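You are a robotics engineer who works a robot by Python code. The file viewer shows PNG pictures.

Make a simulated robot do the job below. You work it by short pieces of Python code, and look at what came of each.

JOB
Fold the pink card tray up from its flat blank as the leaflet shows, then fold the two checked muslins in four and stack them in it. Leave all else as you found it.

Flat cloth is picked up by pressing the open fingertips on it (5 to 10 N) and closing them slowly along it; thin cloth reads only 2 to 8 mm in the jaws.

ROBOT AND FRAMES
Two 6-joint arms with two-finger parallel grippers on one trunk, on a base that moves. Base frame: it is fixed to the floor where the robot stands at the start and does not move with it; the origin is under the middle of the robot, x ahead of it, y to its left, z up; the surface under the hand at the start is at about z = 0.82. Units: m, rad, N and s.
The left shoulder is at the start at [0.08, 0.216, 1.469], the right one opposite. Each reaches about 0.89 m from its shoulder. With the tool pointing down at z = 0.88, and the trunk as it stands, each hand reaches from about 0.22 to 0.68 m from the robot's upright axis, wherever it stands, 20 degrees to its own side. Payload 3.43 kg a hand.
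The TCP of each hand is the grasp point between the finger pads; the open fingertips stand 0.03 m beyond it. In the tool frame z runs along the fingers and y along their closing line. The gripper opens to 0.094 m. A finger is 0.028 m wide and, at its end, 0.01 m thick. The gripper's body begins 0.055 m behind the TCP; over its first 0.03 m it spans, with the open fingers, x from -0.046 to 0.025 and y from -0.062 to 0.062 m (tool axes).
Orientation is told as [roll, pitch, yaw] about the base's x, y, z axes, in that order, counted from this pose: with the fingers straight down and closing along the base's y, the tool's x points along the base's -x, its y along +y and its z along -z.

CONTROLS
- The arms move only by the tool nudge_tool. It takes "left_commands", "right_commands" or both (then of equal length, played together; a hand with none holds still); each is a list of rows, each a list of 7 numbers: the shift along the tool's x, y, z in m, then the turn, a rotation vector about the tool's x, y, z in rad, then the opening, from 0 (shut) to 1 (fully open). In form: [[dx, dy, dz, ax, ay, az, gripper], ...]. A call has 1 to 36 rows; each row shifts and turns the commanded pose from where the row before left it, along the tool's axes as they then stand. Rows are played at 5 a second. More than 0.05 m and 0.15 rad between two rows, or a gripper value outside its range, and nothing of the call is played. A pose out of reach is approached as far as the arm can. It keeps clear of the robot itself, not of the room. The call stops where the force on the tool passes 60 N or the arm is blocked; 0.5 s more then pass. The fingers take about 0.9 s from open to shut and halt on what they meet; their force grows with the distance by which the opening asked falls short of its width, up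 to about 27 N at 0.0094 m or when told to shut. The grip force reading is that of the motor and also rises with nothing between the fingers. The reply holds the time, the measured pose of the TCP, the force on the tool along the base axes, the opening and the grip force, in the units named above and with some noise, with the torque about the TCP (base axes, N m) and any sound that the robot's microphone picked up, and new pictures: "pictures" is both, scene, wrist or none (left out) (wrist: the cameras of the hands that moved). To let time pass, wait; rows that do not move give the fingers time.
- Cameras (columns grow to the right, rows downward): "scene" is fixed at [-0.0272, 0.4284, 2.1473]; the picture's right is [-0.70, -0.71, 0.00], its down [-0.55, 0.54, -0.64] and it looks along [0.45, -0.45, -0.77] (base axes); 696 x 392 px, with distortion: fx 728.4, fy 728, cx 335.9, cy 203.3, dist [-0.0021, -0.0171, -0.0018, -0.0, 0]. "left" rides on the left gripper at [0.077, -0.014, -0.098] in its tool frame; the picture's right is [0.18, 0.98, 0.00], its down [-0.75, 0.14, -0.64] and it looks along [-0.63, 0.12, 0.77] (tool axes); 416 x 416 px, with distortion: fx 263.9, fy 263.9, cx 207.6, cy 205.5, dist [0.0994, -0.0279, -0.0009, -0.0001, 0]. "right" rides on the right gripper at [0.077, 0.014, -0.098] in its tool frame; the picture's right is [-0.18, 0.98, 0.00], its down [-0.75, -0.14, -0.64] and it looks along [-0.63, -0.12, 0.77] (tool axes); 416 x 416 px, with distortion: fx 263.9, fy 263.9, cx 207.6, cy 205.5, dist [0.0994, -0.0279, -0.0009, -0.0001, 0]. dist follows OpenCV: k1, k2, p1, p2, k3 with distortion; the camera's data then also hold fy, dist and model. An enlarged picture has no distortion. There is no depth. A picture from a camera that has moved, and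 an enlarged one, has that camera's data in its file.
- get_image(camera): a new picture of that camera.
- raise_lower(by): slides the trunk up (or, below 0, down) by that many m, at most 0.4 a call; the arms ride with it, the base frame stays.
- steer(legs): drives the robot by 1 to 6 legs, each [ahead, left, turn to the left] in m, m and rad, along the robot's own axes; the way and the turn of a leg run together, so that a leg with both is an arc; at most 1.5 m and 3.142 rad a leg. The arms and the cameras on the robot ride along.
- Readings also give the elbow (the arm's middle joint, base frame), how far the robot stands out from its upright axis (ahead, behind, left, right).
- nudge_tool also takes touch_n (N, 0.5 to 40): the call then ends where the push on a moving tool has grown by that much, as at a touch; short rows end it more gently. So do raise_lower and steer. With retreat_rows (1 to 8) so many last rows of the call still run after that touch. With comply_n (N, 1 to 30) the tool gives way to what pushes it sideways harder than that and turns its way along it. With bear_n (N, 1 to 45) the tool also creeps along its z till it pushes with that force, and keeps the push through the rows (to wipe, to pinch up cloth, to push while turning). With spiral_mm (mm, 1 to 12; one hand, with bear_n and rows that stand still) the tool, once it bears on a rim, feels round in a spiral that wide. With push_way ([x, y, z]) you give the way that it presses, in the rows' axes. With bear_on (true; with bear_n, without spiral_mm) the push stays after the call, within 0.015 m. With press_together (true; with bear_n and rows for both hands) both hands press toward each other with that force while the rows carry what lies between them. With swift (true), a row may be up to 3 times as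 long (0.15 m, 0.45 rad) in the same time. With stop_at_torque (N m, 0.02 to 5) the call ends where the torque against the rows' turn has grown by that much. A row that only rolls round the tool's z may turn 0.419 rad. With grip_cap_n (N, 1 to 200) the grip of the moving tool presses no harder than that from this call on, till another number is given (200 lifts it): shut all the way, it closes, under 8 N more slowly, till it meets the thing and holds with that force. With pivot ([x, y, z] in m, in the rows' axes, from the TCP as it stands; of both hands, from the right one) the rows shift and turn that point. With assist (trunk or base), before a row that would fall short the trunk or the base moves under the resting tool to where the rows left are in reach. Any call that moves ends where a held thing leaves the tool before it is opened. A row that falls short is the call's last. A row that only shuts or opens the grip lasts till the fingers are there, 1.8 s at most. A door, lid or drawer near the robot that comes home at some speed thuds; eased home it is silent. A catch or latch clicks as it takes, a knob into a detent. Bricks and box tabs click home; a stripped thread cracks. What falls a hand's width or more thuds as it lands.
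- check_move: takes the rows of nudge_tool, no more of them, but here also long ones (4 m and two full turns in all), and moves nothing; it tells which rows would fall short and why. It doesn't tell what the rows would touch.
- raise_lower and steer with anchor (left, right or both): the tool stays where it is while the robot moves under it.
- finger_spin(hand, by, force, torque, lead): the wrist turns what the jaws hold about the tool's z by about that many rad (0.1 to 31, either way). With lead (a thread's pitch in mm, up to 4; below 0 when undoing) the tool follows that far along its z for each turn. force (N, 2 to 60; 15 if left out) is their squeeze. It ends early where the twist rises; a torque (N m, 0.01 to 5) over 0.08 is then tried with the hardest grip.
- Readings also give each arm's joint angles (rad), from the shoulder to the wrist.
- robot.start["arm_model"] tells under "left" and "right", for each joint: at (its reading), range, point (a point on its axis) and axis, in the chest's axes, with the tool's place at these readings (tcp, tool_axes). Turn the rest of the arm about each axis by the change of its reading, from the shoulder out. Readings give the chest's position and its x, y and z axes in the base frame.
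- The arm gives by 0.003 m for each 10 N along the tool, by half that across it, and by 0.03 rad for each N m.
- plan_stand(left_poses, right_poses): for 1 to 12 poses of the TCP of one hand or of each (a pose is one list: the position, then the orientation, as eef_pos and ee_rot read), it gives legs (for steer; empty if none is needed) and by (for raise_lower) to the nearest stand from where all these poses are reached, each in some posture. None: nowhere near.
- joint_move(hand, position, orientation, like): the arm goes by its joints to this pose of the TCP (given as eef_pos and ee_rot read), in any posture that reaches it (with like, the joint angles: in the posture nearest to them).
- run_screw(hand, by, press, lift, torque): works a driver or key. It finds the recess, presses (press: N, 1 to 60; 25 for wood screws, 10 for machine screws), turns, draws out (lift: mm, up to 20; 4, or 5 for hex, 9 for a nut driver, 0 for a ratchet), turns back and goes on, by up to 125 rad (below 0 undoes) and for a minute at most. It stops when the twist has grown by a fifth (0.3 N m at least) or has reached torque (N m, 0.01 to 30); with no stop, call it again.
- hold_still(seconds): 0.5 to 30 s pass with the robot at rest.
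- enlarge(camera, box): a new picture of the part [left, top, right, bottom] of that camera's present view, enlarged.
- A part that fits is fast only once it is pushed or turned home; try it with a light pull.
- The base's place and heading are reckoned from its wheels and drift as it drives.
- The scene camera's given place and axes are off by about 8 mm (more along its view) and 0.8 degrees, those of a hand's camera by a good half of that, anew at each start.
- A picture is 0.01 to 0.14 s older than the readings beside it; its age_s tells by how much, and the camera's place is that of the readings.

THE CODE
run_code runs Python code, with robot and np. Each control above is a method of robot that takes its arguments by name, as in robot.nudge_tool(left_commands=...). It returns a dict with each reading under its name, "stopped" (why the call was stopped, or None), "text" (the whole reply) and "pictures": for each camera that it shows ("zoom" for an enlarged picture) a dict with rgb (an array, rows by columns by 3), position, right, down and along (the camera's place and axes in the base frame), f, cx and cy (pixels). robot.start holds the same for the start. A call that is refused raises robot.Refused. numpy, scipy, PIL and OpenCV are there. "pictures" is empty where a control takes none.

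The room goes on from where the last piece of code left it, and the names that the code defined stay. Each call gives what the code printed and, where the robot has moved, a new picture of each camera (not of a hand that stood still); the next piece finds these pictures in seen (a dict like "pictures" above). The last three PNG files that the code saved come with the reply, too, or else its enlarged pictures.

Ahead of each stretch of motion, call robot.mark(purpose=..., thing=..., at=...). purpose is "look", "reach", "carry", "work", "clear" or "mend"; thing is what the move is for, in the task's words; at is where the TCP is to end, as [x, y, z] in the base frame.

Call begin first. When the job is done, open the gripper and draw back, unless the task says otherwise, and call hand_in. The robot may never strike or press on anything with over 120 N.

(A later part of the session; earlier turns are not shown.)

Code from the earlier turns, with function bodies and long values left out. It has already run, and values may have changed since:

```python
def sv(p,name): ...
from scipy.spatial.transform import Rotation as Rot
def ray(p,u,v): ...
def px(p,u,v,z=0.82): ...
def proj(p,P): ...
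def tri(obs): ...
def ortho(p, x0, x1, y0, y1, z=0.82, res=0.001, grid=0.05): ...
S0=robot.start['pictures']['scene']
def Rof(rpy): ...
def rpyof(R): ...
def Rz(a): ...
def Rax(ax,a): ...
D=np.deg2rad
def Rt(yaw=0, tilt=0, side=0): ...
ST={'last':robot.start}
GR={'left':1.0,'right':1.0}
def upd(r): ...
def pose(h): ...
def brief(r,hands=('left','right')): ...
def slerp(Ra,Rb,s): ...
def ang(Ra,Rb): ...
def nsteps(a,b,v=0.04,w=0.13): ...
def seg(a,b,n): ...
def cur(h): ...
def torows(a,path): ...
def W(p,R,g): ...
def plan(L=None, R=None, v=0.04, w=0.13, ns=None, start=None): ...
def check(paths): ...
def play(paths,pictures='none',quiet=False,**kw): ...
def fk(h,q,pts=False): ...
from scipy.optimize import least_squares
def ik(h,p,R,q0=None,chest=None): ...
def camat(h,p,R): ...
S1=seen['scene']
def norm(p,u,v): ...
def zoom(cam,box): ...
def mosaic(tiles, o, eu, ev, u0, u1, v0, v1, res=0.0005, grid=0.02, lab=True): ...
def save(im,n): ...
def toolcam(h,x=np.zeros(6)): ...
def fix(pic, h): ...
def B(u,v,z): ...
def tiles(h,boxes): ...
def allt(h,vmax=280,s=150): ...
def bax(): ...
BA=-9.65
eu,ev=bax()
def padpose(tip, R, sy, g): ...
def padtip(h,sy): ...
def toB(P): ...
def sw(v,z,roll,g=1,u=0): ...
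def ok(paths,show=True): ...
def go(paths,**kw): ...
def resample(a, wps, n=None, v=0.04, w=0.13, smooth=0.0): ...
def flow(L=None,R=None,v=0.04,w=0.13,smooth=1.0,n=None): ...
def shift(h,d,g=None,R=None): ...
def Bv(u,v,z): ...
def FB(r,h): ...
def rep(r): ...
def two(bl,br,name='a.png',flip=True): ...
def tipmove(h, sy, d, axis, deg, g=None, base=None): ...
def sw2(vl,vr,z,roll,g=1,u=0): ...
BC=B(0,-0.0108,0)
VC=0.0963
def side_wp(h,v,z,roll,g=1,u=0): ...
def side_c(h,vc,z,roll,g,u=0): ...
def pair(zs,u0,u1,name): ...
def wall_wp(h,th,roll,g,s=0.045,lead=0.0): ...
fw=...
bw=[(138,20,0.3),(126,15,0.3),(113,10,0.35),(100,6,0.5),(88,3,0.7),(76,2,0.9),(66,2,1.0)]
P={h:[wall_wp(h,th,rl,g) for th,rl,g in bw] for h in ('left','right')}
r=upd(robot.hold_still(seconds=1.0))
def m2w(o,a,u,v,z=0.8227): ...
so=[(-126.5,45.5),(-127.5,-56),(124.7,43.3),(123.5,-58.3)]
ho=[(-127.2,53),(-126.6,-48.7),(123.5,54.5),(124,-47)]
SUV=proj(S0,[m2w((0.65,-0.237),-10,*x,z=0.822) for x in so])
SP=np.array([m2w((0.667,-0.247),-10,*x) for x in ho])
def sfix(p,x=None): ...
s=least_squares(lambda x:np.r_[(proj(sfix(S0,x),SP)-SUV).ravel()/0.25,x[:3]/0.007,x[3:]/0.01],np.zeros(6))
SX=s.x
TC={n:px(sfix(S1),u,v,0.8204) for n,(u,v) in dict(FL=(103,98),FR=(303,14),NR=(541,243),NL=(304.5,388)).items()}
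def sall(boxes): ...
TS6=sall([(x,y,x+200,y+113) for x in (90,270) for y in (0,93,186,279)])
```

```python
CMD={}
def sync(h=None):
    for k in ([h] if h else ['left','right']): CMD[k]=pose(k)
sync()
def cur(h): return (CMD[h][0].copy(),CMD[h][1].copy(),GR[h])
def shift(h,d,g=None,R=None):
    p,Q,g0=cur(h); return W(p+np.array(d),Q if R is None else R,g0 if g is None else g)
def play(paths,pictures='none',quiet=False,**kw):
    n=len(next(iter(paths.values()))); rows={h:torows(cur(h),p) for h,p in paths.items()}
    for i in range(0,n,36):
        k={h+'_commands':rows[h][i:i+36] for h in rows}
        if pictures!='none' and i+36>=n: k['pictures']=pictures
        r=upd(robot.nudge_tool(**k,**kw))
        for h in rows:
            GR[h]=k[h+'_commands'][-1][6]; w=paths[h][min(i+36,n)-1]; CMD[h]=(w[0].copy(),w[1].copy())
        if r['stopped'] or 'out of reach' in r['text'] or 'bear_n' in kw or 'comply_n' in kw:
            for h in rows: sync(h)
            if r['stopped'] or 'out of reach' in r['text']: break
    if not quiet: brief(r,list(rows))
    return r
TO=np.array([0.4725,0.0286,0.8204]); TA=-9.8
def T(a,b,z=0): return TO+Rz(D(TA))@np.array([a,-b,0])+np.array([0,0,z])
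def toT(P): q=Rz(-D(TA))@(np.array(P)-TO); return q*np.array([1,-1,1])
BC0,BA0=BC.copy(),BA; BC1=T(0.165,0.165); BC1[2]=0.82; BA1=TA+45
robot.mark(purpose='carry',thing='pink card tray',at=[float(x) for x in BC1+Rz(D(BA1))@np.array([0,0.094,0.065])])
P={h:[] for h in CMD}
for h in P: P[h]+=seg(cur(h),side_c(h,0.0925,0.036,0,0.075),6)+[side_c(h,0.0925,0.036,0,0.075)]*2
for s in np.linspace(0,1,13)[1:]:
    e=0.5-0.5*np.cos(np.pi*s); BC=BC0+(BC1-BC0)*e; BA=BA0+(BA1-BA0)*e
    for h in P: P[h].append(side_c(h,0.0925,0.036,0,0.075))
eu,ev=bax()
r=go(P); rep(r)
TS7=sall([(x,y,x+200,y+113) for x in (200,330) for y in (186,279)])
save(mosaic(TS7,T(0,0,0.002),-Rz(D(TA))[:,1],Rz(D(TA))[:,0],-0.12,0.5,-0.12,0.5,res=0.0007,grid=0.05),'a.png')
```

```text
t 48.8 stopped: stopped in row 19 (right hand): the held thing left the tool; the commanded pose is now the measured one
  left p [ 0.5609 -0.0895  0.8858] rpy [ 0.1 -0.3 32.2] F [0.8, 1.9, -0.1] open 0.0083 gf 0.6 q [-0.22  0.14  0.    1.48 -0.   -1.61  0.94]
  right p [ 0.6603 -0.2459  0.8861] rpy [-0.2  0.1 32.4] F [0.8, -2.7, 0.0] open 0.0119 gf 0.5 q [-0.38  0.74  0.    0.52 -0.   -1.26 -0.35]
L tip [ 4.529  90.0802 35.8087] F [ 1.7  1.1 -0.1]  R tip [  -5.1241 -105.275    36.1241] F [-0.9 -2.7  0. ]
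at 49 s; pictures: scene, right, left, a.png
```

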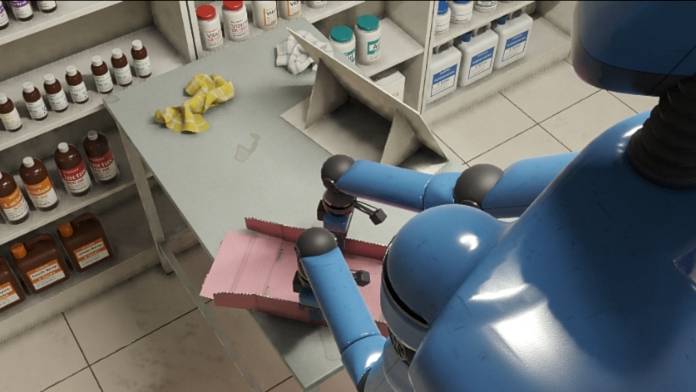

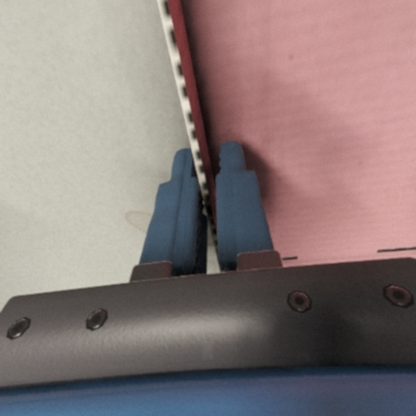

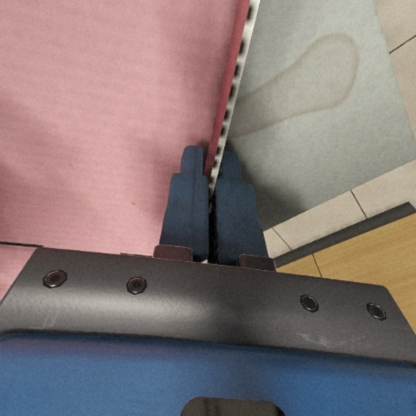

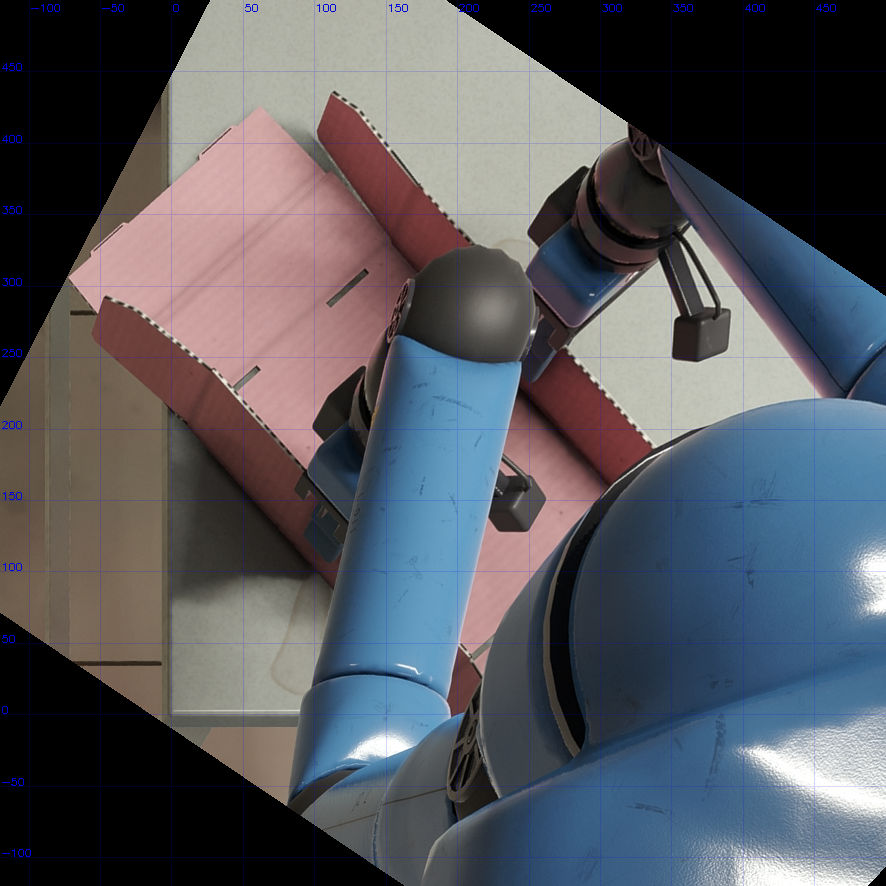

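```python
mid0=(pose('left')[0]+pose('right')[0])/2; Qd=Rz(D(3.0)); mid1=T(0.161,0.160); mid1[2]=mid0[2]
robot.mark(purpose='carry',thing='pink card tray',at=[float(x) for x in mid1+Qd@(pose('left')[0]-mid0)])
P={h:seg(cur(h),W(mid1+Qd@(cur(h)[0]-mid0),Qd@cur(h)[1],GR[h]),3) for h in CMD}
r=go(P)
BC=T(0.163,0.160); BC[2]=0.82; BA=TA+45; eu,ev=bax()
HC=TA-45   # heading of the next stand
def Rb(ahead,left,z):
    x,y,hd=ST['last']['robot x, y, heading']; return np.array([x,y,z])+Rz(hd)@np.array([ahead,left,0])
hd=np.rad2deg(ST['last']['robot x, y, heading'][2])
Lw=[shift('left',[0,0,0.002],g=0.4),shift('left',[0,0,0.06],g=0.4),W(Rb(0.50,0.19,1.0),Rt(hd+90),0.35)]
Rw=[shift('right',[0,0,0.002],g=0.4),shift('right',[0,0,0.06],g=0.4),W(Rb(0.56,-0.17,1.0),Rt(hd+90),0.35)]
P=plan(L=Lw,R=Rw,ns=[3,2,0],w=0.14)
robot.mark(purpose='clear',thing='pink card tray',at=[float(x) for x in Lw[-1][0]])
r=go(P,pictures='both')
```

```text
t 49.9 stopped: None
  left p [ 0.5507 -0.0811  0.8863] rpy [ 0.1 -0.3 35.3] F [-0.4, 1.6, 1.6] open 0.0079 gf 0.4 q [-0.2   0.1   0.    1.52 -0.   -1.62  0.99]
  right p [ 0.6582 -0.2321  0.8859] rpy [-0.2  0.2 35.5] F [-1.4, -5.3, 0.1] open 0.0077 gf 0.3 q [-0.41  0.74  0.    0.5  -0.   -1.25 -0.38]
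t 53.2 stopped: None
  left p [ 0.5966 -0.0352  1.0003] rpy [-0.1  0.  80.4] F [1.4, 1.4, -0.3] open 0.0344 gf 0.0 q [-0.06  0.22  0.    1.73  0.   -1.95  1.63]
  right p [ 0.5952 -0.4009  0.9999] rpy [ 0.2 -0.1 80. ] F [-1.2, -3.0, -0.6] open 0.032 gf 0.0 q [-0.09  0.38  0.    1.48  0.   -1.87 -1.47]
at 53 s; pictures: scene, right, left
```

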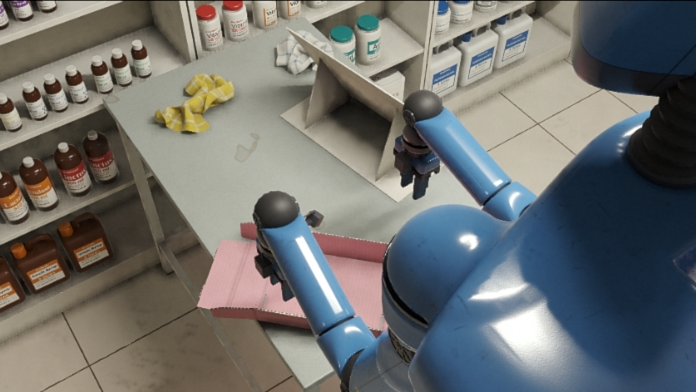

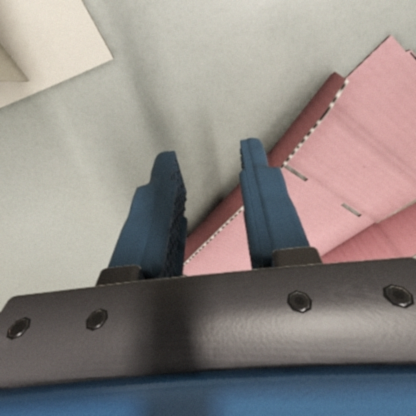

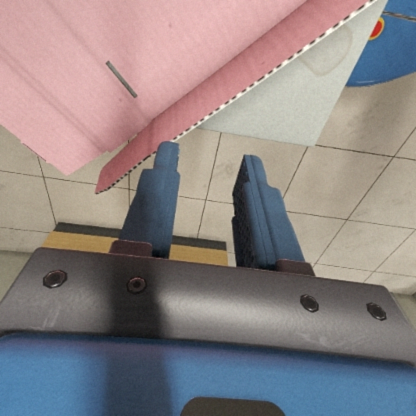

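```python
zb=fix(zoom('left',(316,0,416,100)),'left'); save(zb['rgb'],'a.png')
im=zb['rgb'].astype(int); m=((im[...,2]-im[...,0])>35).astype(np.uint8)
pts=[]
for u in range(150,410,30):
    col=np.where(m[:,u])[0]
    if len(col): pts.append((u,col.max()))
x,y,hd=ST['last']['robot x, y, heading']
for z in (0.03,0.1,0.2,0.3,0.4):
    print(z,[round(float(np.linalg.norm(px(zb,u,v,z)[:2]-[x,y])),3) for u,v in pts])
print(ST['last']['stands out'],pts)
ZW2=sfix(zoom('scene',(135,55,255,150))); save(ZW2['rgb'],'b.png')
```

```text
0.03 [0.33, 0.333, 0.337, 0.339, 0.342, 0.345, 0.349, 0.352, 0.357]
0.1 [0.311, 0.311, 0.312, 0.311, 0.311, 0.312, 0.313, 0.314, 0.317]
0.2 [0.291, 0.287, 0.283, 0.279, 0.275, 0.272, 0.269, 0.266, 0.265]
0.3 [0.282, 0.274, 0.267, 0.259, 0.252, 0.244, 0.237, 0.231, 0.225]
0.4 [0.284, 0.275, 0.265, 0.254, 0.244, 0.234, 0.224, 0.214, 0.205]
[0.61, 0.39, 0.37, 0.36] [(150, np.int64(347)), (180, np.int64(349)), (210, np.int64(349)), (240, np.int64(345)), (270, np.int64(340)), (300, np.int64(333)), (330, np.int64(325)), (360, np.int64(315)), (390, np.int64(305))]
at 53 s; pictures: a.png, b.png
```

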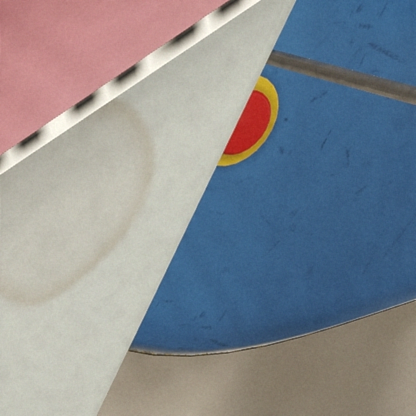

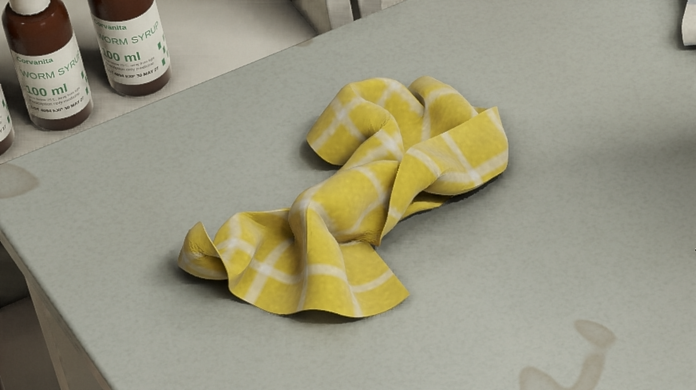

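```python
def leg_to(P,hdeg,frm=None):
    x,y,hd=frm if frm is not None else ST['last']['robot x, y, heading']
    d=Rz(-hd)@(np.array([P[0]-x,P[1]-y,0])); dth=(D(hdeg)-hd+np.pi)%(2*np.pi)-np.pi
    d2=Rz(-dth/2)@d*((dth/2)/np.sin(dth/2) if abs(dth)>1e-4 else 1)
    return [float(d2[0]),float(d2[1]),float(dth)]
def legpath(leg,frm=None,n=30):
    x,y,hd=frm if frm is not None else ST['last']['robot x, y, heading']; out=[]
    for i in range(n):
        d=Rz(hd+leg[2]/n/2)@np.array([leg[0],leg[1],0])/n; x+=d[0]; y+=d[1]; hd+=leg[2]/n; out.append((x,y,hd))
    return out
lg=leg_to(T(-0.249,-0.252),HC); print(lg,min(np.linalg.norm(np.array(q[:2])-TO[:2]) for q in legpath(lg)))
robot.mark(purpose='reach',thing='ears of the pink card tray',at=[float(x) for x in B(0.18,0.10,0.18)])
r=upd(robot.steer(legs=[lg])); sync(); brief(r); print(r['robot x, y, heading'],T(-0.249,-0.252),D(HC))
```

```text
[-0.0782397807109369, 0.5054657401685794, -0.7884404300928924] 0.34451911903745425
t 56.6 stopped: None
  left p [0.7189 0.0247 0.9999] rpy [-0.2  0.1 36.4] F [-0.2, -0.8, -0.7] open 0.0344 gf 0.0 q [-0.06  0.22  0.    1.73  0.   -1.95  1.63]
  right p [ 0.4643 -0.2375  1.0004] rpy [ 0.1  0.  36.5] F [-2.0, -1.0, -0.1] open 0.032 gf 0.2 q [-0.09  0.38  0.    1.48  0.   -1.87 -1.48]
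[0.2643, 0.3185, -0.939] [0.27   0.3193 0.8204] -0.9564404300928926
at 57 s; pictures: scene, right, left
```

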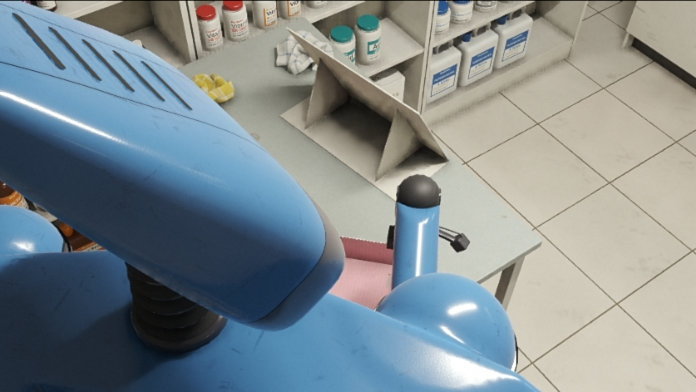

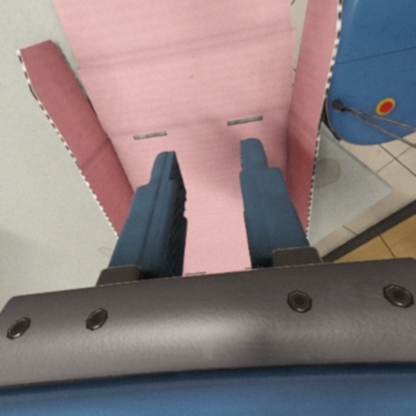

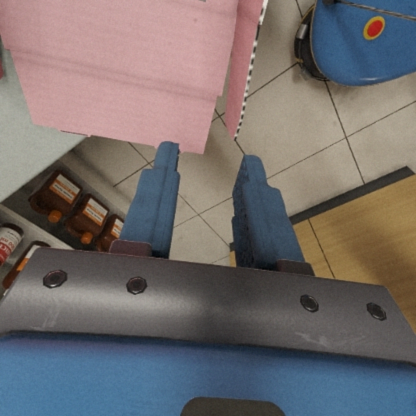

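```python
TL8=allt('left'); TR8=allt('right')
save(mosaic(TL8,B(0,0,0.0027),eu,ev,0.06,0.32,-0.15,0.19,res=0.00035,grid=0.01),'a.png')
save(mosaic(TR8,B(0,0,0.0027),eu,ev,-0.30,0.14,-0.17,0.17,res=0.0004,grid=0.01),'b.png')
```

```text
at 57 s; pictures: a.png, b.png
```

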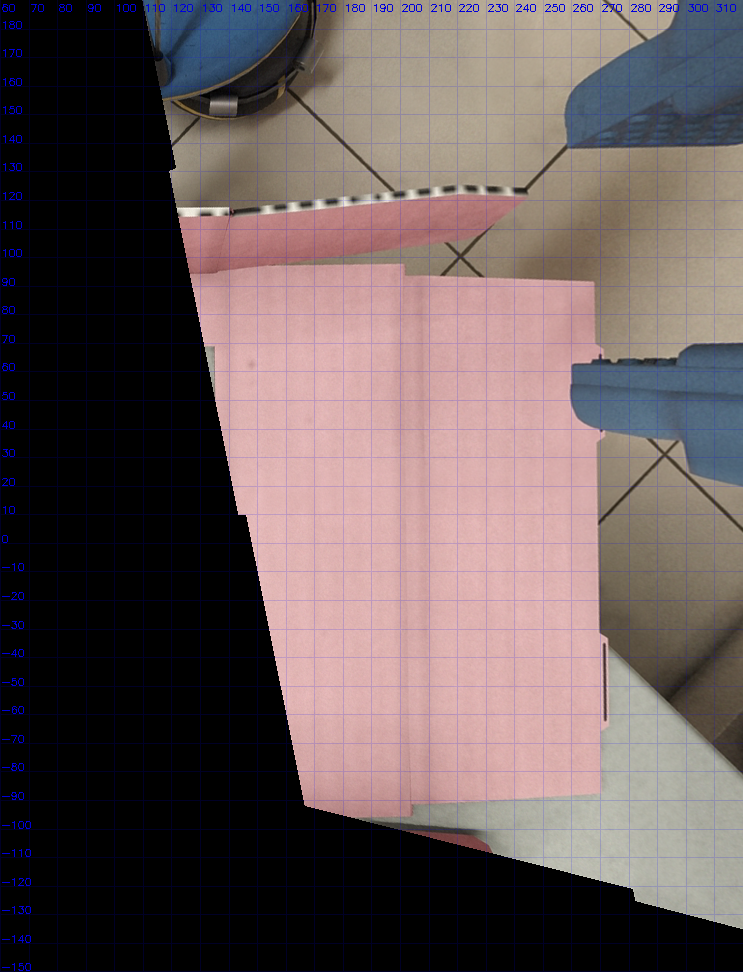

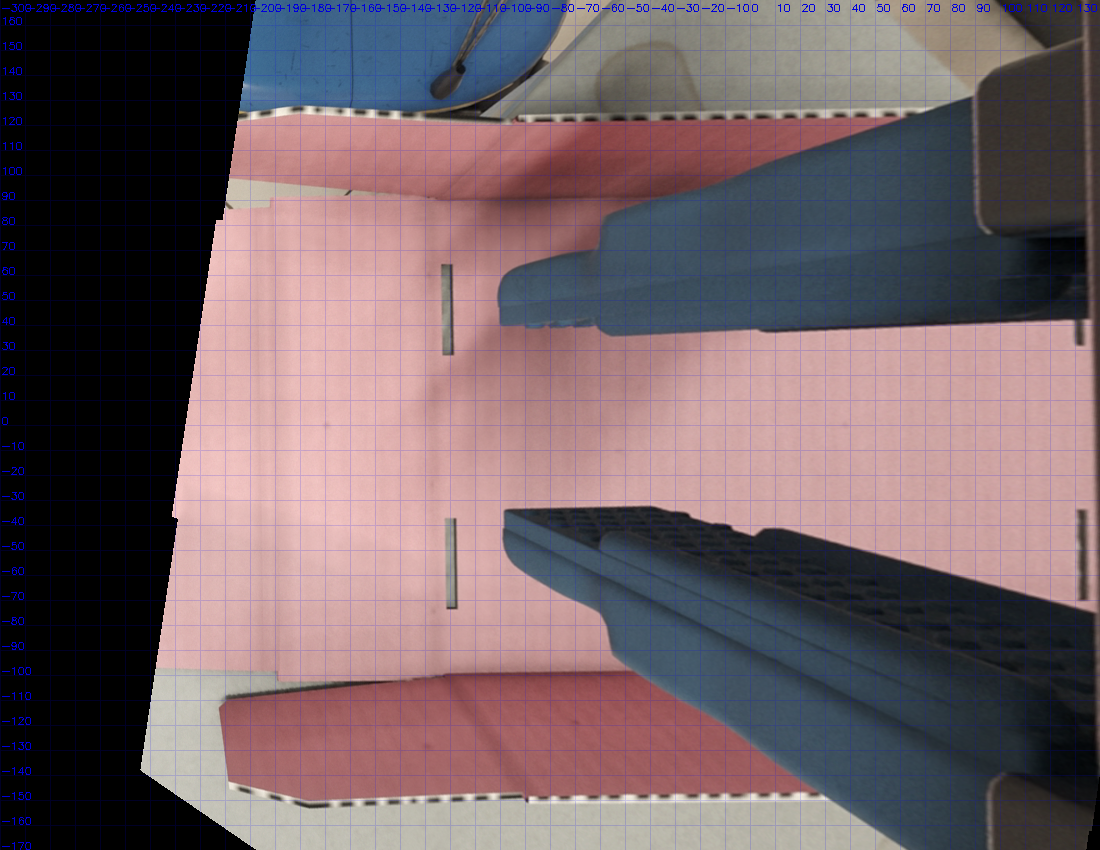

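```python
BC=B(0.006,-0.002,0); BA+=0.75; eu,ev=bax()
a=mosaic(TL8,B(0,0,0.062),eu,ev,0.10,0.24,0.07,0.15,res=0.0003,grid=0.01)
b=mosaic(TR8,B(0,0,0.062),eu,ev,-0.24,-0.10,0.07,0.15,res=0.0003,grid=0.01)
c=mosaic(TR8,B(0,0,0.062),eu,ev,-0.24,-0.10,-0.15,-0.07,res=0.0003,grid=0.01)
d=mosaic(TR8,B(0,0,0.062),eu,ev,-0.10,0.04,-0.15,-0.07,res=0.0003,grid=0.01)
hh=min(x.shape[0] for x in (a,b,c,d)); ww=min(x.shape[1] for x in (a,b,c,d))
save(np.vstack([np.hstack([b[:hh,:ww],a[:hh,:ww]]),np.hstack([c[:hh,:ww],d[:hh,:ww]])]),'a.png')
# ear poses: su end (+1 left), sv side (+1 near), phi fold angle, r along the ear
UH,VH=0.129,0.1025
def ear_wp(su,sv,phi,g,r=0.048,z=0.038,extra=0):
    a=D(phi); d=np.array([su*np.cos(a),-sv*np.sin(a),0])
    a2=D(phi+extra); d2=np.array([su*np.cos(a2),-sv*np.sin(a2)])
    f=d2 if sv>0 else -d2
    q=np.array([su*UH,sv*VH,z+0.03])+r*d
    return W(B(*q),Rt(BA+np.rad2deg(np.arctan2(f[1],f[0]))),g)
cp=np.array(ST['last']['chest position']); cR=np.array(ST['last']['chest axes']).T
for dz in (0,-0.1,-0.15,-0.2):
    print('dz',dz)
    for h,su,sv in (('left',1,1),('right',-1,-1),('left',1,-1),('right',-1,1)):
        o=[]
        for phi in (-6,90,155):
            w=ear_wp(su,sv,phi,0.1); q0=np.array(ST['last'][h+'_joint angles']); q0[6]=(1 if h=='left' else -1)*D(((np.rad2deg(rpyof(w[1])[2])-HC+180)%360)-180)
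            q,e=ik(h,w[0],w[1],q0,(cp+[0,0,dz],cR)); o.append((round(e,3),round(q[3],2),round(q[5],2)))
        print(h,su,sv,[tuple(float(y) for y in x) for x in o])
```

```text
dz 0
left 1 1 [(0.0, 1.5, -1.62), (0.0, 1.26, -1.56), (0.0, 1.33, -1.58)]
right -1 -1 [(0.029, 0.22, -1.08), (0.0, 0.49, -1.25), (0.02, 0.22, -1.09)]
left 1 -1 [(0.031, 0.22, -1.08), (0.0, 0.44, -1.22), (0.022, 0.22, -1.09)]
right -1 1 [(0.0, 1.51, -1.62), (0.0, 1.27, -1.56), (0.0, 1.34, -1.58)]
dz -0.1
left 1 1 [(0.0, 1.78, -1.93), (0.0, 1.56, -1.87), (0.0, 1.63, -1.89)]
right -1 -1 [(0.0, 0.62, -1.47), (0.0, 1.04, -1.67), (0.0, 0.76, -1.54)]
left 1 -1 [(0.0, 0.57, -1.45), (0.0, 1.02, -1.66), (0.0, 0.73, -1.53)]
right -1 1 [(0.0, 1.79, -1.93), (0.0, 1.58, -1.87), (0.0, 1.64, -1.89)]
dz -0.15
left 1 1 [(0.018, 1.88, -2.01), (0.002, 1.67, -2.01), (0.007, 1.73, -2.01)]
right -1 -1 [(0.0, 0.84, -1.66), (0.0, 1.18, -1.82), (0.0, 0.94, -1.71)]
left 1 -1 [(0.0, 0.81, -1.65), (0.0, 1.16, -1.81), (0.0, 0.92, -1.7)]
right -1 1 [(0.018, 1.89, -2.01), (0.003, 1.68, -2.01), (0.008, 1.74, -2.01)]
dz -0.2
left 1 1 [(0.053, 1.96, -2.01), (0.038, 1.73, -2.01), (0.043, 1.79, -2.01)]
right -1 -1 [(0.0, 0.97, -1.81), (0.0, 1.28, -1.95), (0.0, 1.06, -1.85)]
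left 1 -1 [(0.0, 0.95, -1.8), (0.0, 1.26, -1.95), (0.0, 1.04, -1.84)]
right -1 1 [(0.053, 1.98, -2.01), (0.038, 1.74, -2.01), (0.043, 1.81, -2.01)]
at 57 s; pictures: a.png
```

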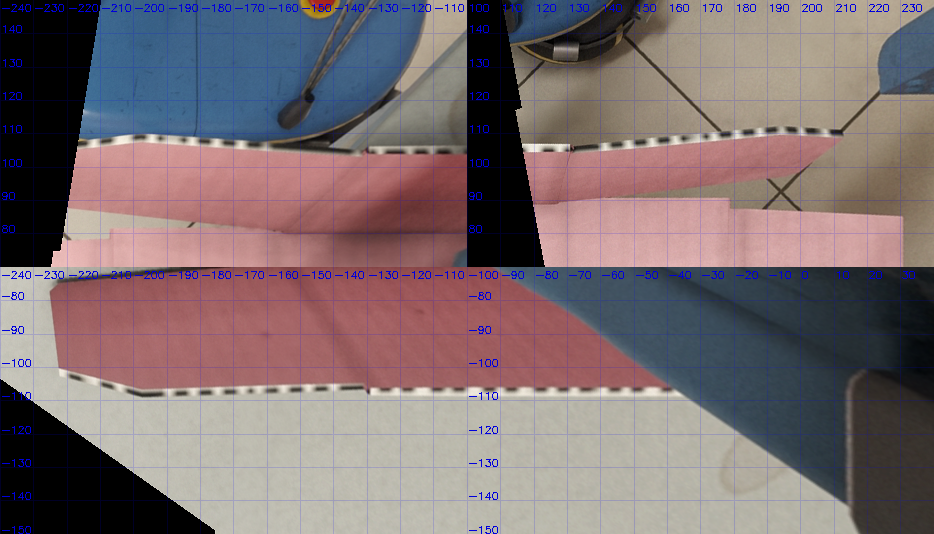

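```python
RE=0.058
robot.mark(purpose='reach',thing='ears of the pink card tray',at=[float(x) for x in ear_wp(1,1,-6,0.35,RE,0.041)[0]])
P=flow(L=[ear_wp(1,1,-6,0.35,RE,0.152)],R=[ear_wp(-1,-1,-6,0.35,RE,0.152)])
r=go(P)
r=upd(robot.raise_lower(by=-0.075)); sync(); brief(r); print(r['chest position'])
TL9=allt('left'); TR9=allt('right')
a=mosaic(TL9,B(0,0,0.060),eu,ev,0.10,0.24,0.06,0.16,res=0.0003,grid=0.01)
c=mosaic(TR9,B(0,0,0.060),eu,ev,-0.24,-0.10,-0.16,-0.06,res=0.0003,grid=0.01)
hh=min(a.shape[0],c.shape[0]); save(np.hstack([c[:hh],a[:hh]]),'a.png')
print(toB(pose('left')[0]),toB(pose('right')[0]))
```

```text
t 57.9 stopped: None
  left p [0.6984 0.042  1.0018] rpy [ 0.   0.  42.1] F [1.1, 0.6, 1.6] open 0.0344 gf 0.1 q [-0.08  0.15  0.    1.83  0.   -1.98  1.74]
  right p [ 0.5235 -0.354   1.0015] rpy [-0.1 -0.3 42. ] F [-2.7, -0.2, -1.6] open 0.032 gf 0.0 q [-0.04  0.84  0.    0.7   0.   -1.54 -1.63]
t 59.4 stopped: None
  left p [0.6983 0.0411 0.9275] rpy [ 0.   0.  42.1] F [0.2, -0.8, 0.1] open 0.0344 gf 0.1 q [-0.08  0.15  0.    1.82  0.   -1.98  1.75]
  right p [ 0.5231 -0.3541  0.9268] rpy [-0.1 -0.2 42. ] F [-1.5, -2.8, 1.1] open 0.032 gf 0.0 q [-0.04  0.84  0.    0.7   0.   -1.54 -1.63]
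[0.2662, 0.3145, 1.3941]
[0.185  0.108  0.1075] [-0.1888 -0.109   0.1068]
at 59 s; pictures: scene, right, left, a.png
```

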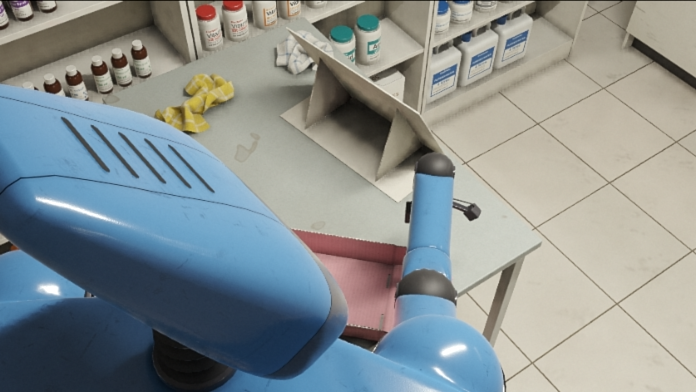

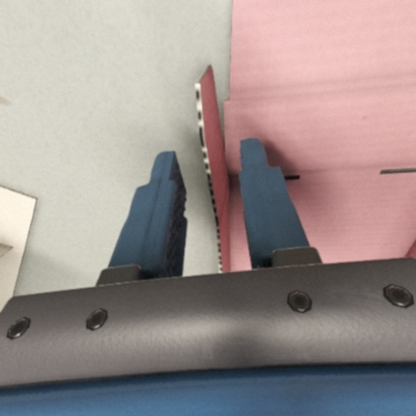

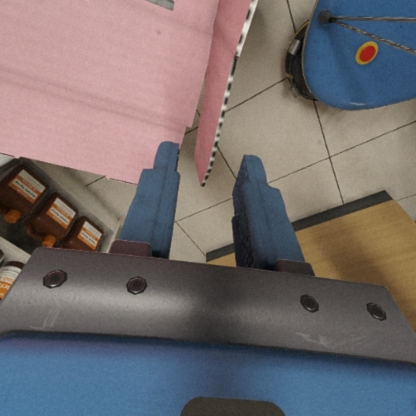

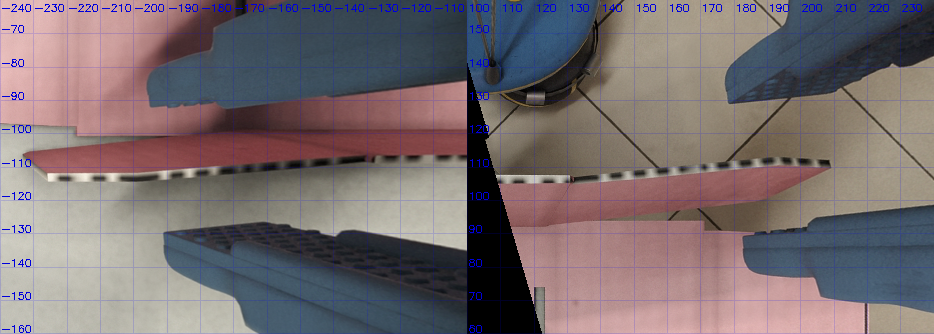

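```python
def ears(pairs,top=152):
    P={}
    for h,su,sv in pairs:
        w=seg(cur(h),ear_wp(su,sv,-6,0.25,RE,0.041),3)
        w+=[ear_wp(su,sv,-6,0.12,RE,0.041),ear_wp(su,sv,-3,0.085,RE,0.041,1)]
        ph=np.linspace(-3,top,21)[1:]
        w+=[ear_wp(su,sv,p,0.085,RE,0.042,1+min(7,(p+3)/12)) for p in ph]
        w+=[w[-1]]*3
        P[h]=w
    return P
def ears_back(pairs,top=152,end=88):
    P={}
    for h,su,sv in pairs:
        ph=np.linspace(top,end,10)[1:]
        P[h]=[ear_wp(su,sv,p,0.085 if p>112 else (0.17 if p>100 else 0.3),RE,0.042,8*(p-end)/(top-end)) for p in ph]
    return P
pr=[('left',1,1),('right',-1,-1)]
robot.mark(purpose='work',thing='ears of the pink card tray',at=[float(x) for x in ear_wp(1,1,152,0.1,RE,0.042)[0]])
r=go(ears(pr),pictures='wrist'); pk=r['pictures']
save(np.hstack([pk['left']['rgb'],pk['right']['rgb']]),'a.png')
if not r['stopped']:
    r=go(ears_back(pr))
```

```text
t 62.9 stopped: stopped in row 12 (left hand): the held thing left the tool; the commanded pose is now the measured one
  left p [ 0.7128 -0.0065  0.8913] rpy [ -0.1  -0.3 -16.6] F [0.5, 0.6, 1.1] open 0.0088 gf 0.0 q [-0.11  0.26  0.    1.56 -0.   -1.82  0.75]
  right p [ 0.5109 -0.3016  0.8925] rpy [ -0.1   0.4 -16.7] F [-2.9, -1.2, 2.3] open 0.0081 gf 2.3 q [-0.08  0.64  0.    0.96 -0.   -1.6  -0.56]
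at 63 s; pictures: scene, right, left, a.png
```

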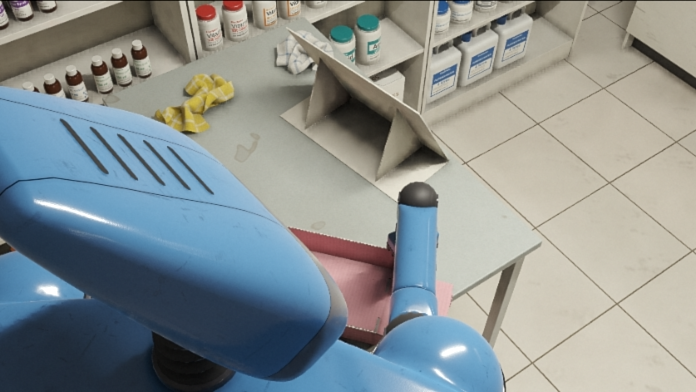

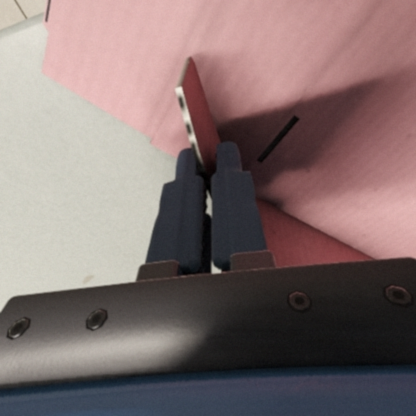

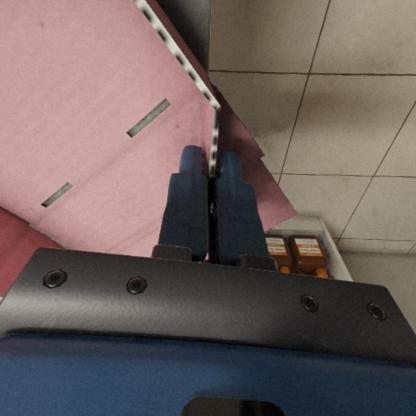

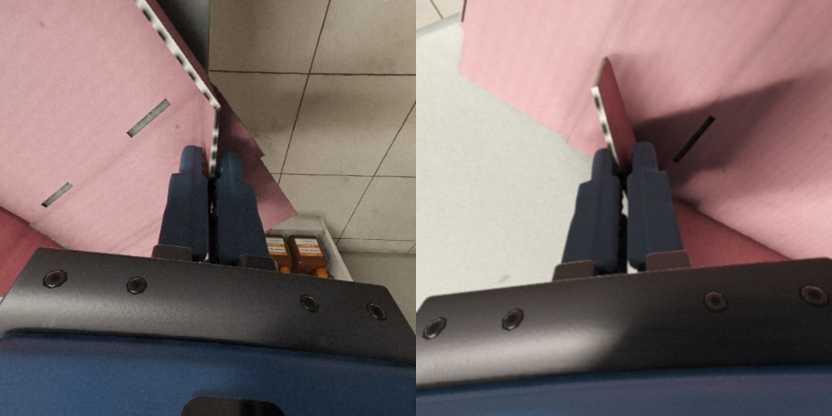

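```python
def view(zl=0.0027,name='a.png',ur=(0.04,0.29),vr=(-0.13,0.14),res=0.00045):
    global TLx,TRx
    TLx=allt('left'); TRx=allt('right')
    a=mosaic(TLx,B(0,0,zl),eu,ev,ur[0],ur[1],vr[0],vr[1],res=res,grid=0.02); c=mosaic(TRx,B(0,0,zl),eu,ev,-ur[1],-ur[0],vr[0],vr[1],res=res,grid=0.02)
    hh=min(a.shape[0],c.shape[0]); save(np.hstack([c[:hh],a[:hh]]),name)
view()
```

```text
at 63 s; pictures: a.png
```

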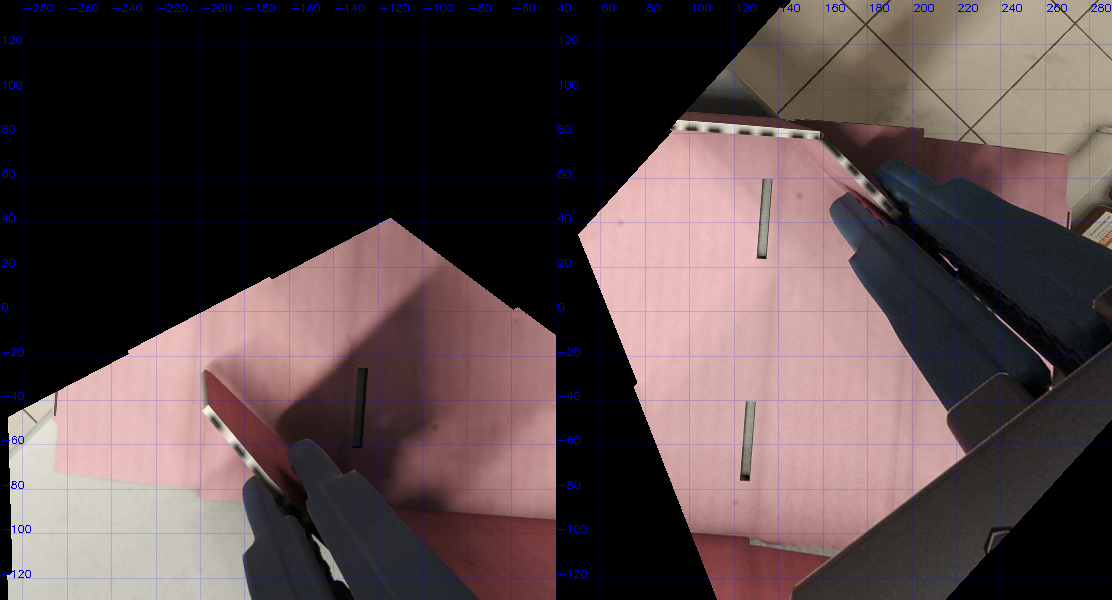

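```python
BAn=BA; BA=BAn-4.3; RE=0.046; GC=0.012
P={h:seg(cur(h),ear_wp(su,sv,42,GC,RE,0.042),2)+[ear_wp(su,sv,42,GC,RE,0.042)]*4 for h,su,sv in pr}
robot.mark(purpose='work',thing='ears of the pink card tray',at=[float(x) for x in ear_wp(1,1,150,0.1,RE,0.042)[0]])
r=go(P)
ph=np.linspace(42,152,16)[1:]; P={h:[] for h,_,_ in pr}
for i,p in enumerate(ph):
    BA=BAn-4.3*max(0,1-(i+1)/10)
    for h,su,sv in pr:
        VH=0.1025-0.004*abs(np.cos(D(p)))
        P[h].append(ear_wp(su,sv,p,GC,RE,0.042,1))
for h in P: P[h]+=[P[h][-1]]*3
eu,ev=bax()
r=go(P,pictures='wrist'); pk=r['pictures']
save(np.hstack([pk['left']['rgb'],pk['right']['rgb']]),'b.png')
view(ur=(0.0,0.25))
```

```text
t 64.1 stopped: None
  left p [ 0.7133 -0.0099  0.892 ] rpy [ -0.8   1.  -10.4] F [-0.1, -1.8, 1.8] open 0.0023 gf 27.0 q [-0.1   0.27  0.    1.55  0.02 -1.82  0.86]
  right p [ 0.5106 -0.3014  0.8913] rpy [  1.   -0.8 -10.3] F [-1.5, 0.6, 0.5] open 0.0023 gf 26.8 q [-0.07  0.63  0.    0.97  0.02 -1.6  -0.68]
t 67.8 stopped: None
  left p [ 0.6385 -0.0396  0.891 ] rpy [   0.2    1.6 -117.1] F [1.8, 3.1, 0.2] open 0.002 gf 26.9 q [-0.3   0.26  0.    1.55 -0.02 -1.83 -0.82]
  right p [ 0.5853 -0.2718  0.8921] rpy [  -0.5   -1.3 -117.1] F [-3.8, -5.1, -0.7] open 0.002 gf 27.0 q [-0.22  0.78  0.    0.69 -0.02 -1.48  1.33]
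at 68 s; pictures: scene, right, left, b.png, a.png
```

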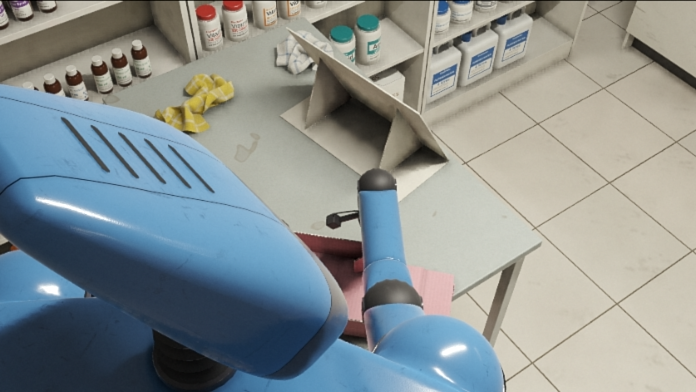

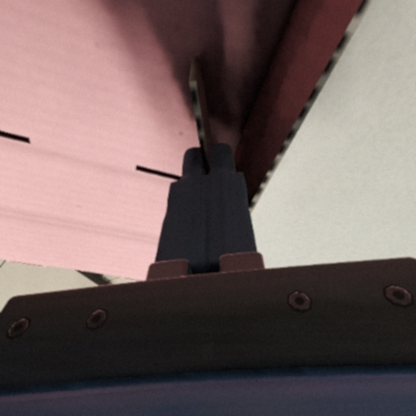

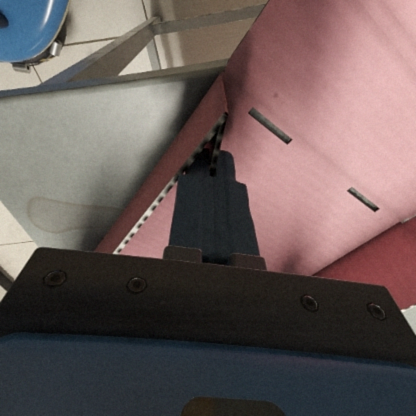

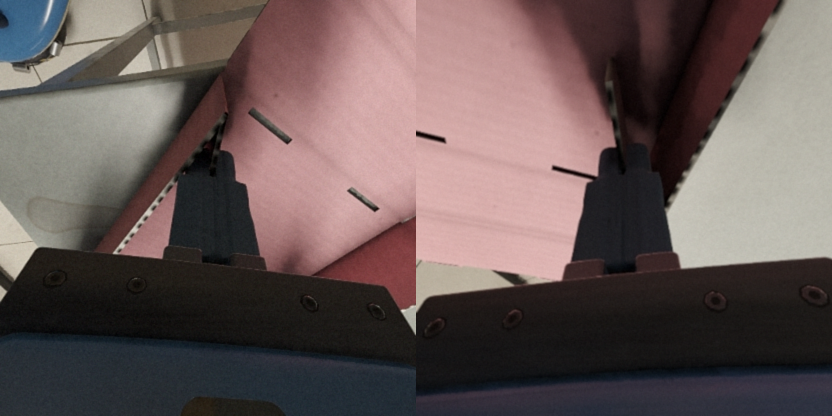

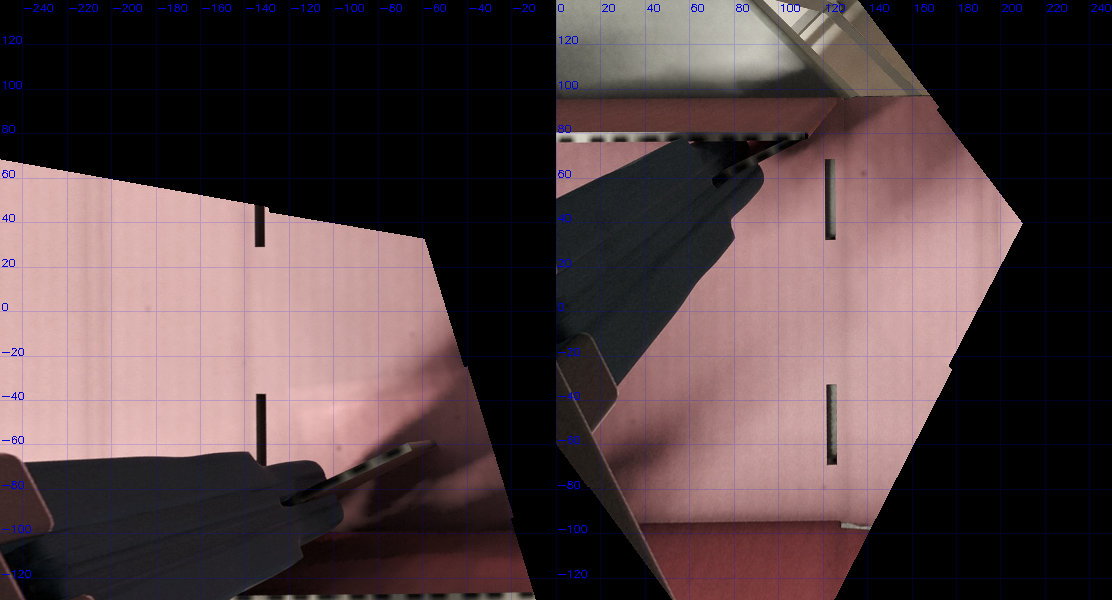

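```python
def earw(su,sv,p,g,extra=0,z=0.042,r=None):
    global VH
    VH=0.1025-0.004*abs(np.cos(D(p)))
    return ear_wp(su,sv,p,g,RE if r is None else r,z,extra)
P={h:[earw(su,sv,p,GC) for p in np.linspace(152,90,9)[1:]]+[earw(su,sv,90,0.2),earw(su,sv,90,0.35),earw(su,sv,90,0.35)] for h,su,sv in pr}
r=go(P,grip_cap_n=10)
view(zl=0.064,ur=(0.06,0.2),vr=(-0.13,0.13),res=0.00035)
```

```text
Traceback (most recent call last):
  File "code41", line 7, in <module>
    r=go(P,grip_cap_n=10)
  File "code15", line 11, in go
    return play(paths,**kw)
  File "code31", line 14, in play
    r=upd(robot.nudge_tool(**k,**kw))
          ~~~~~~~~~~~~~~~~^^^^^^^^^^
Refused: row 1 steps farther than a row can; nothing moved
at 68 s; pictures: scene
```

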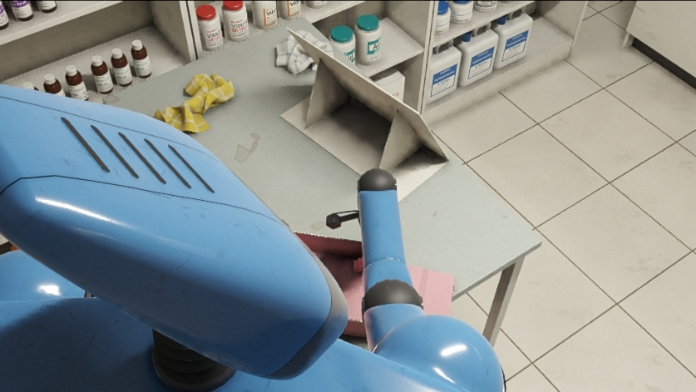

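```python
P={h:[earw(su,sv,p,GC) for p in np.linspace(152,90,10)[1:]]+[earw(su,sv,90,0.2),earw(su,sv,90,0.35),earw(su,sv,90,0.35)] for h,su,sv in pr}
r=go(P,grip_cap_n=10)
view(zl=0.064,ur=(0.06,0.2),vr=(-0.13,0.13),res=0.00035)
```

```text
t 70.9 stopped: None
  left p [ 0.6835 -0.0336  0.8918] rpy [  0.   0. -54.] F [2.1, -0.3, 0.6] open 0.0333 gf 0.0 q [-0.19  0.29  0.    1.52  0.   -1.81  0.18]
  right p [ 0.5405 -0.2775  0.8918] rpy [  0.1   0.  -54.1] F [-0.4, -0.6, 0.6] open 0.0333 gf 0.1 q [-0.15  0.64  0.    0.95  0.   -1.59  0.16]
at 71 s; pictures: scene, right, left, a.png
```

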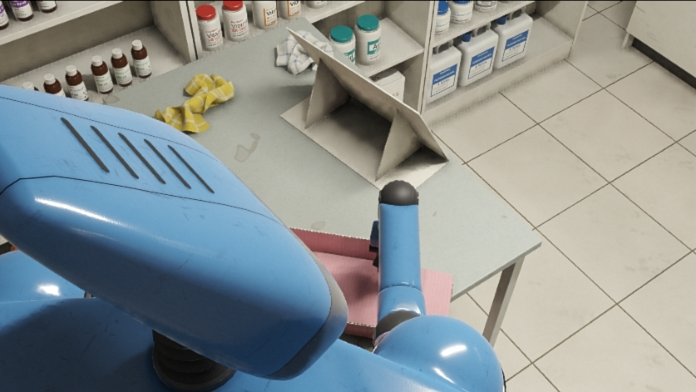

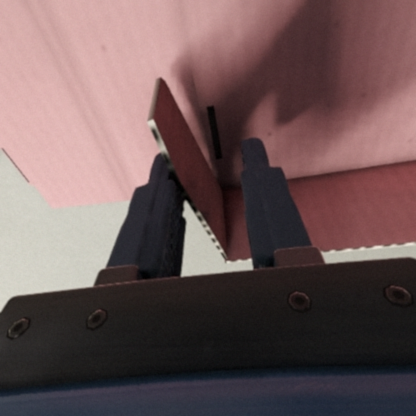

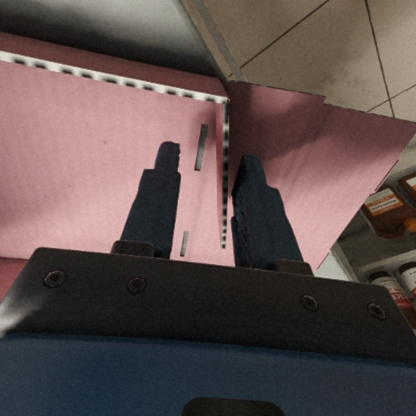

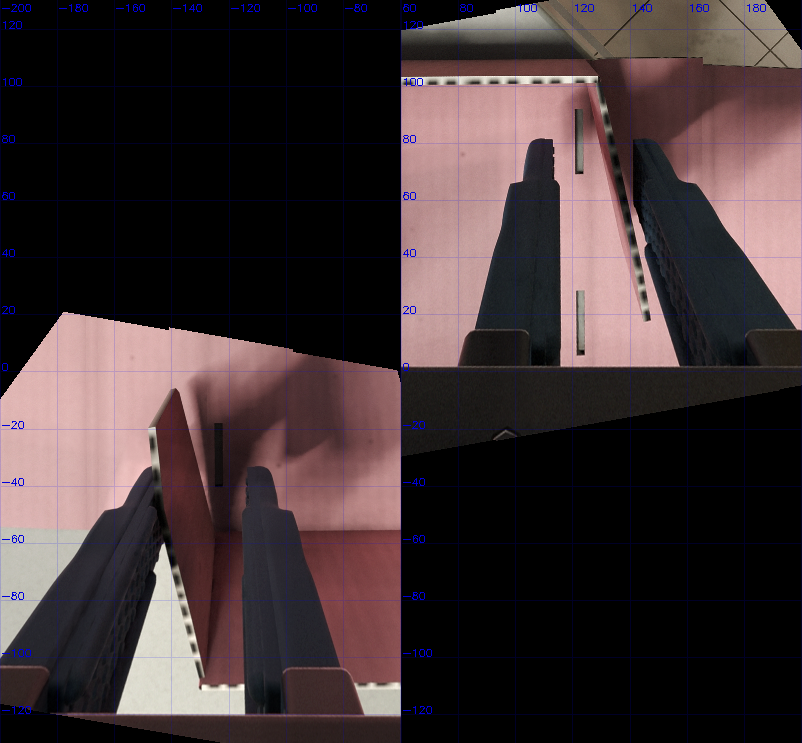

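```python
BC=B(0,-0.0035,0); RE=0.052
pr=[('left',1,-1),('right',-1,1)]
P=flow(L=[shift('left',[0,0,0.042],g=0.45),earw(1,-1,-6,0.35,z=0.08)],R=[shift('right',[0,0,0.038],g=0.45),earw(-1,1,-6,0.35,z=0.077)],smooth=0.5,w=0.14)
for h,su,sv in pr:
    w=P[h][-1]
robot.mark(purpose='reach',thing='ears of the pink card tray',at=[float(x) for x in earw(1,-1,-6,0.35)[0]])
r=go(P)
TLx=allt('left'); TRx=allt('right')
a=mosaic(TLx,B(0,0,0.060),eu,ev,0.10,0.24,-0.16,-0.06,res=0.0003,grid=0.01)
c=mosaic(TRx,B(0,0,0.060),eu,ev,-0.24,-0.10,0.06,0.16,res=0.0003,grid=0.01)
hh=min(a.shape[0],c.shape[0]); save(np.hstack([c[:hh],a[:hh]]),'a.png')
print(toB(pose('left')[0]),toB(pose('right')[0]))
```

```text
t 74.3 stopped: None
  left p [ 0.8219 -0.1359  0.93  ] rpy [   0.1    0.1 -150.1] F [2.0, -2.0, 1.5] open 0.0344 gf 0.1 q [-0.06  0.85  0.    0.68 -0.   -1.53 -1.63]
  right p [ 0.4061 -0.1807  0.9269] rpy [  -0.2    0.  -150.1] F [-1.8, -1.0, -0.8] open 0.0333 gf 0.1 q [-0.08  0.17  0.    1.8   0.   -1.97  1.77]
[ 0.1812 -0.1043  0.11  ] [-0.1817  0.1035  0.1069]
at 74 s; pictures: scene, right, left, a.png
```

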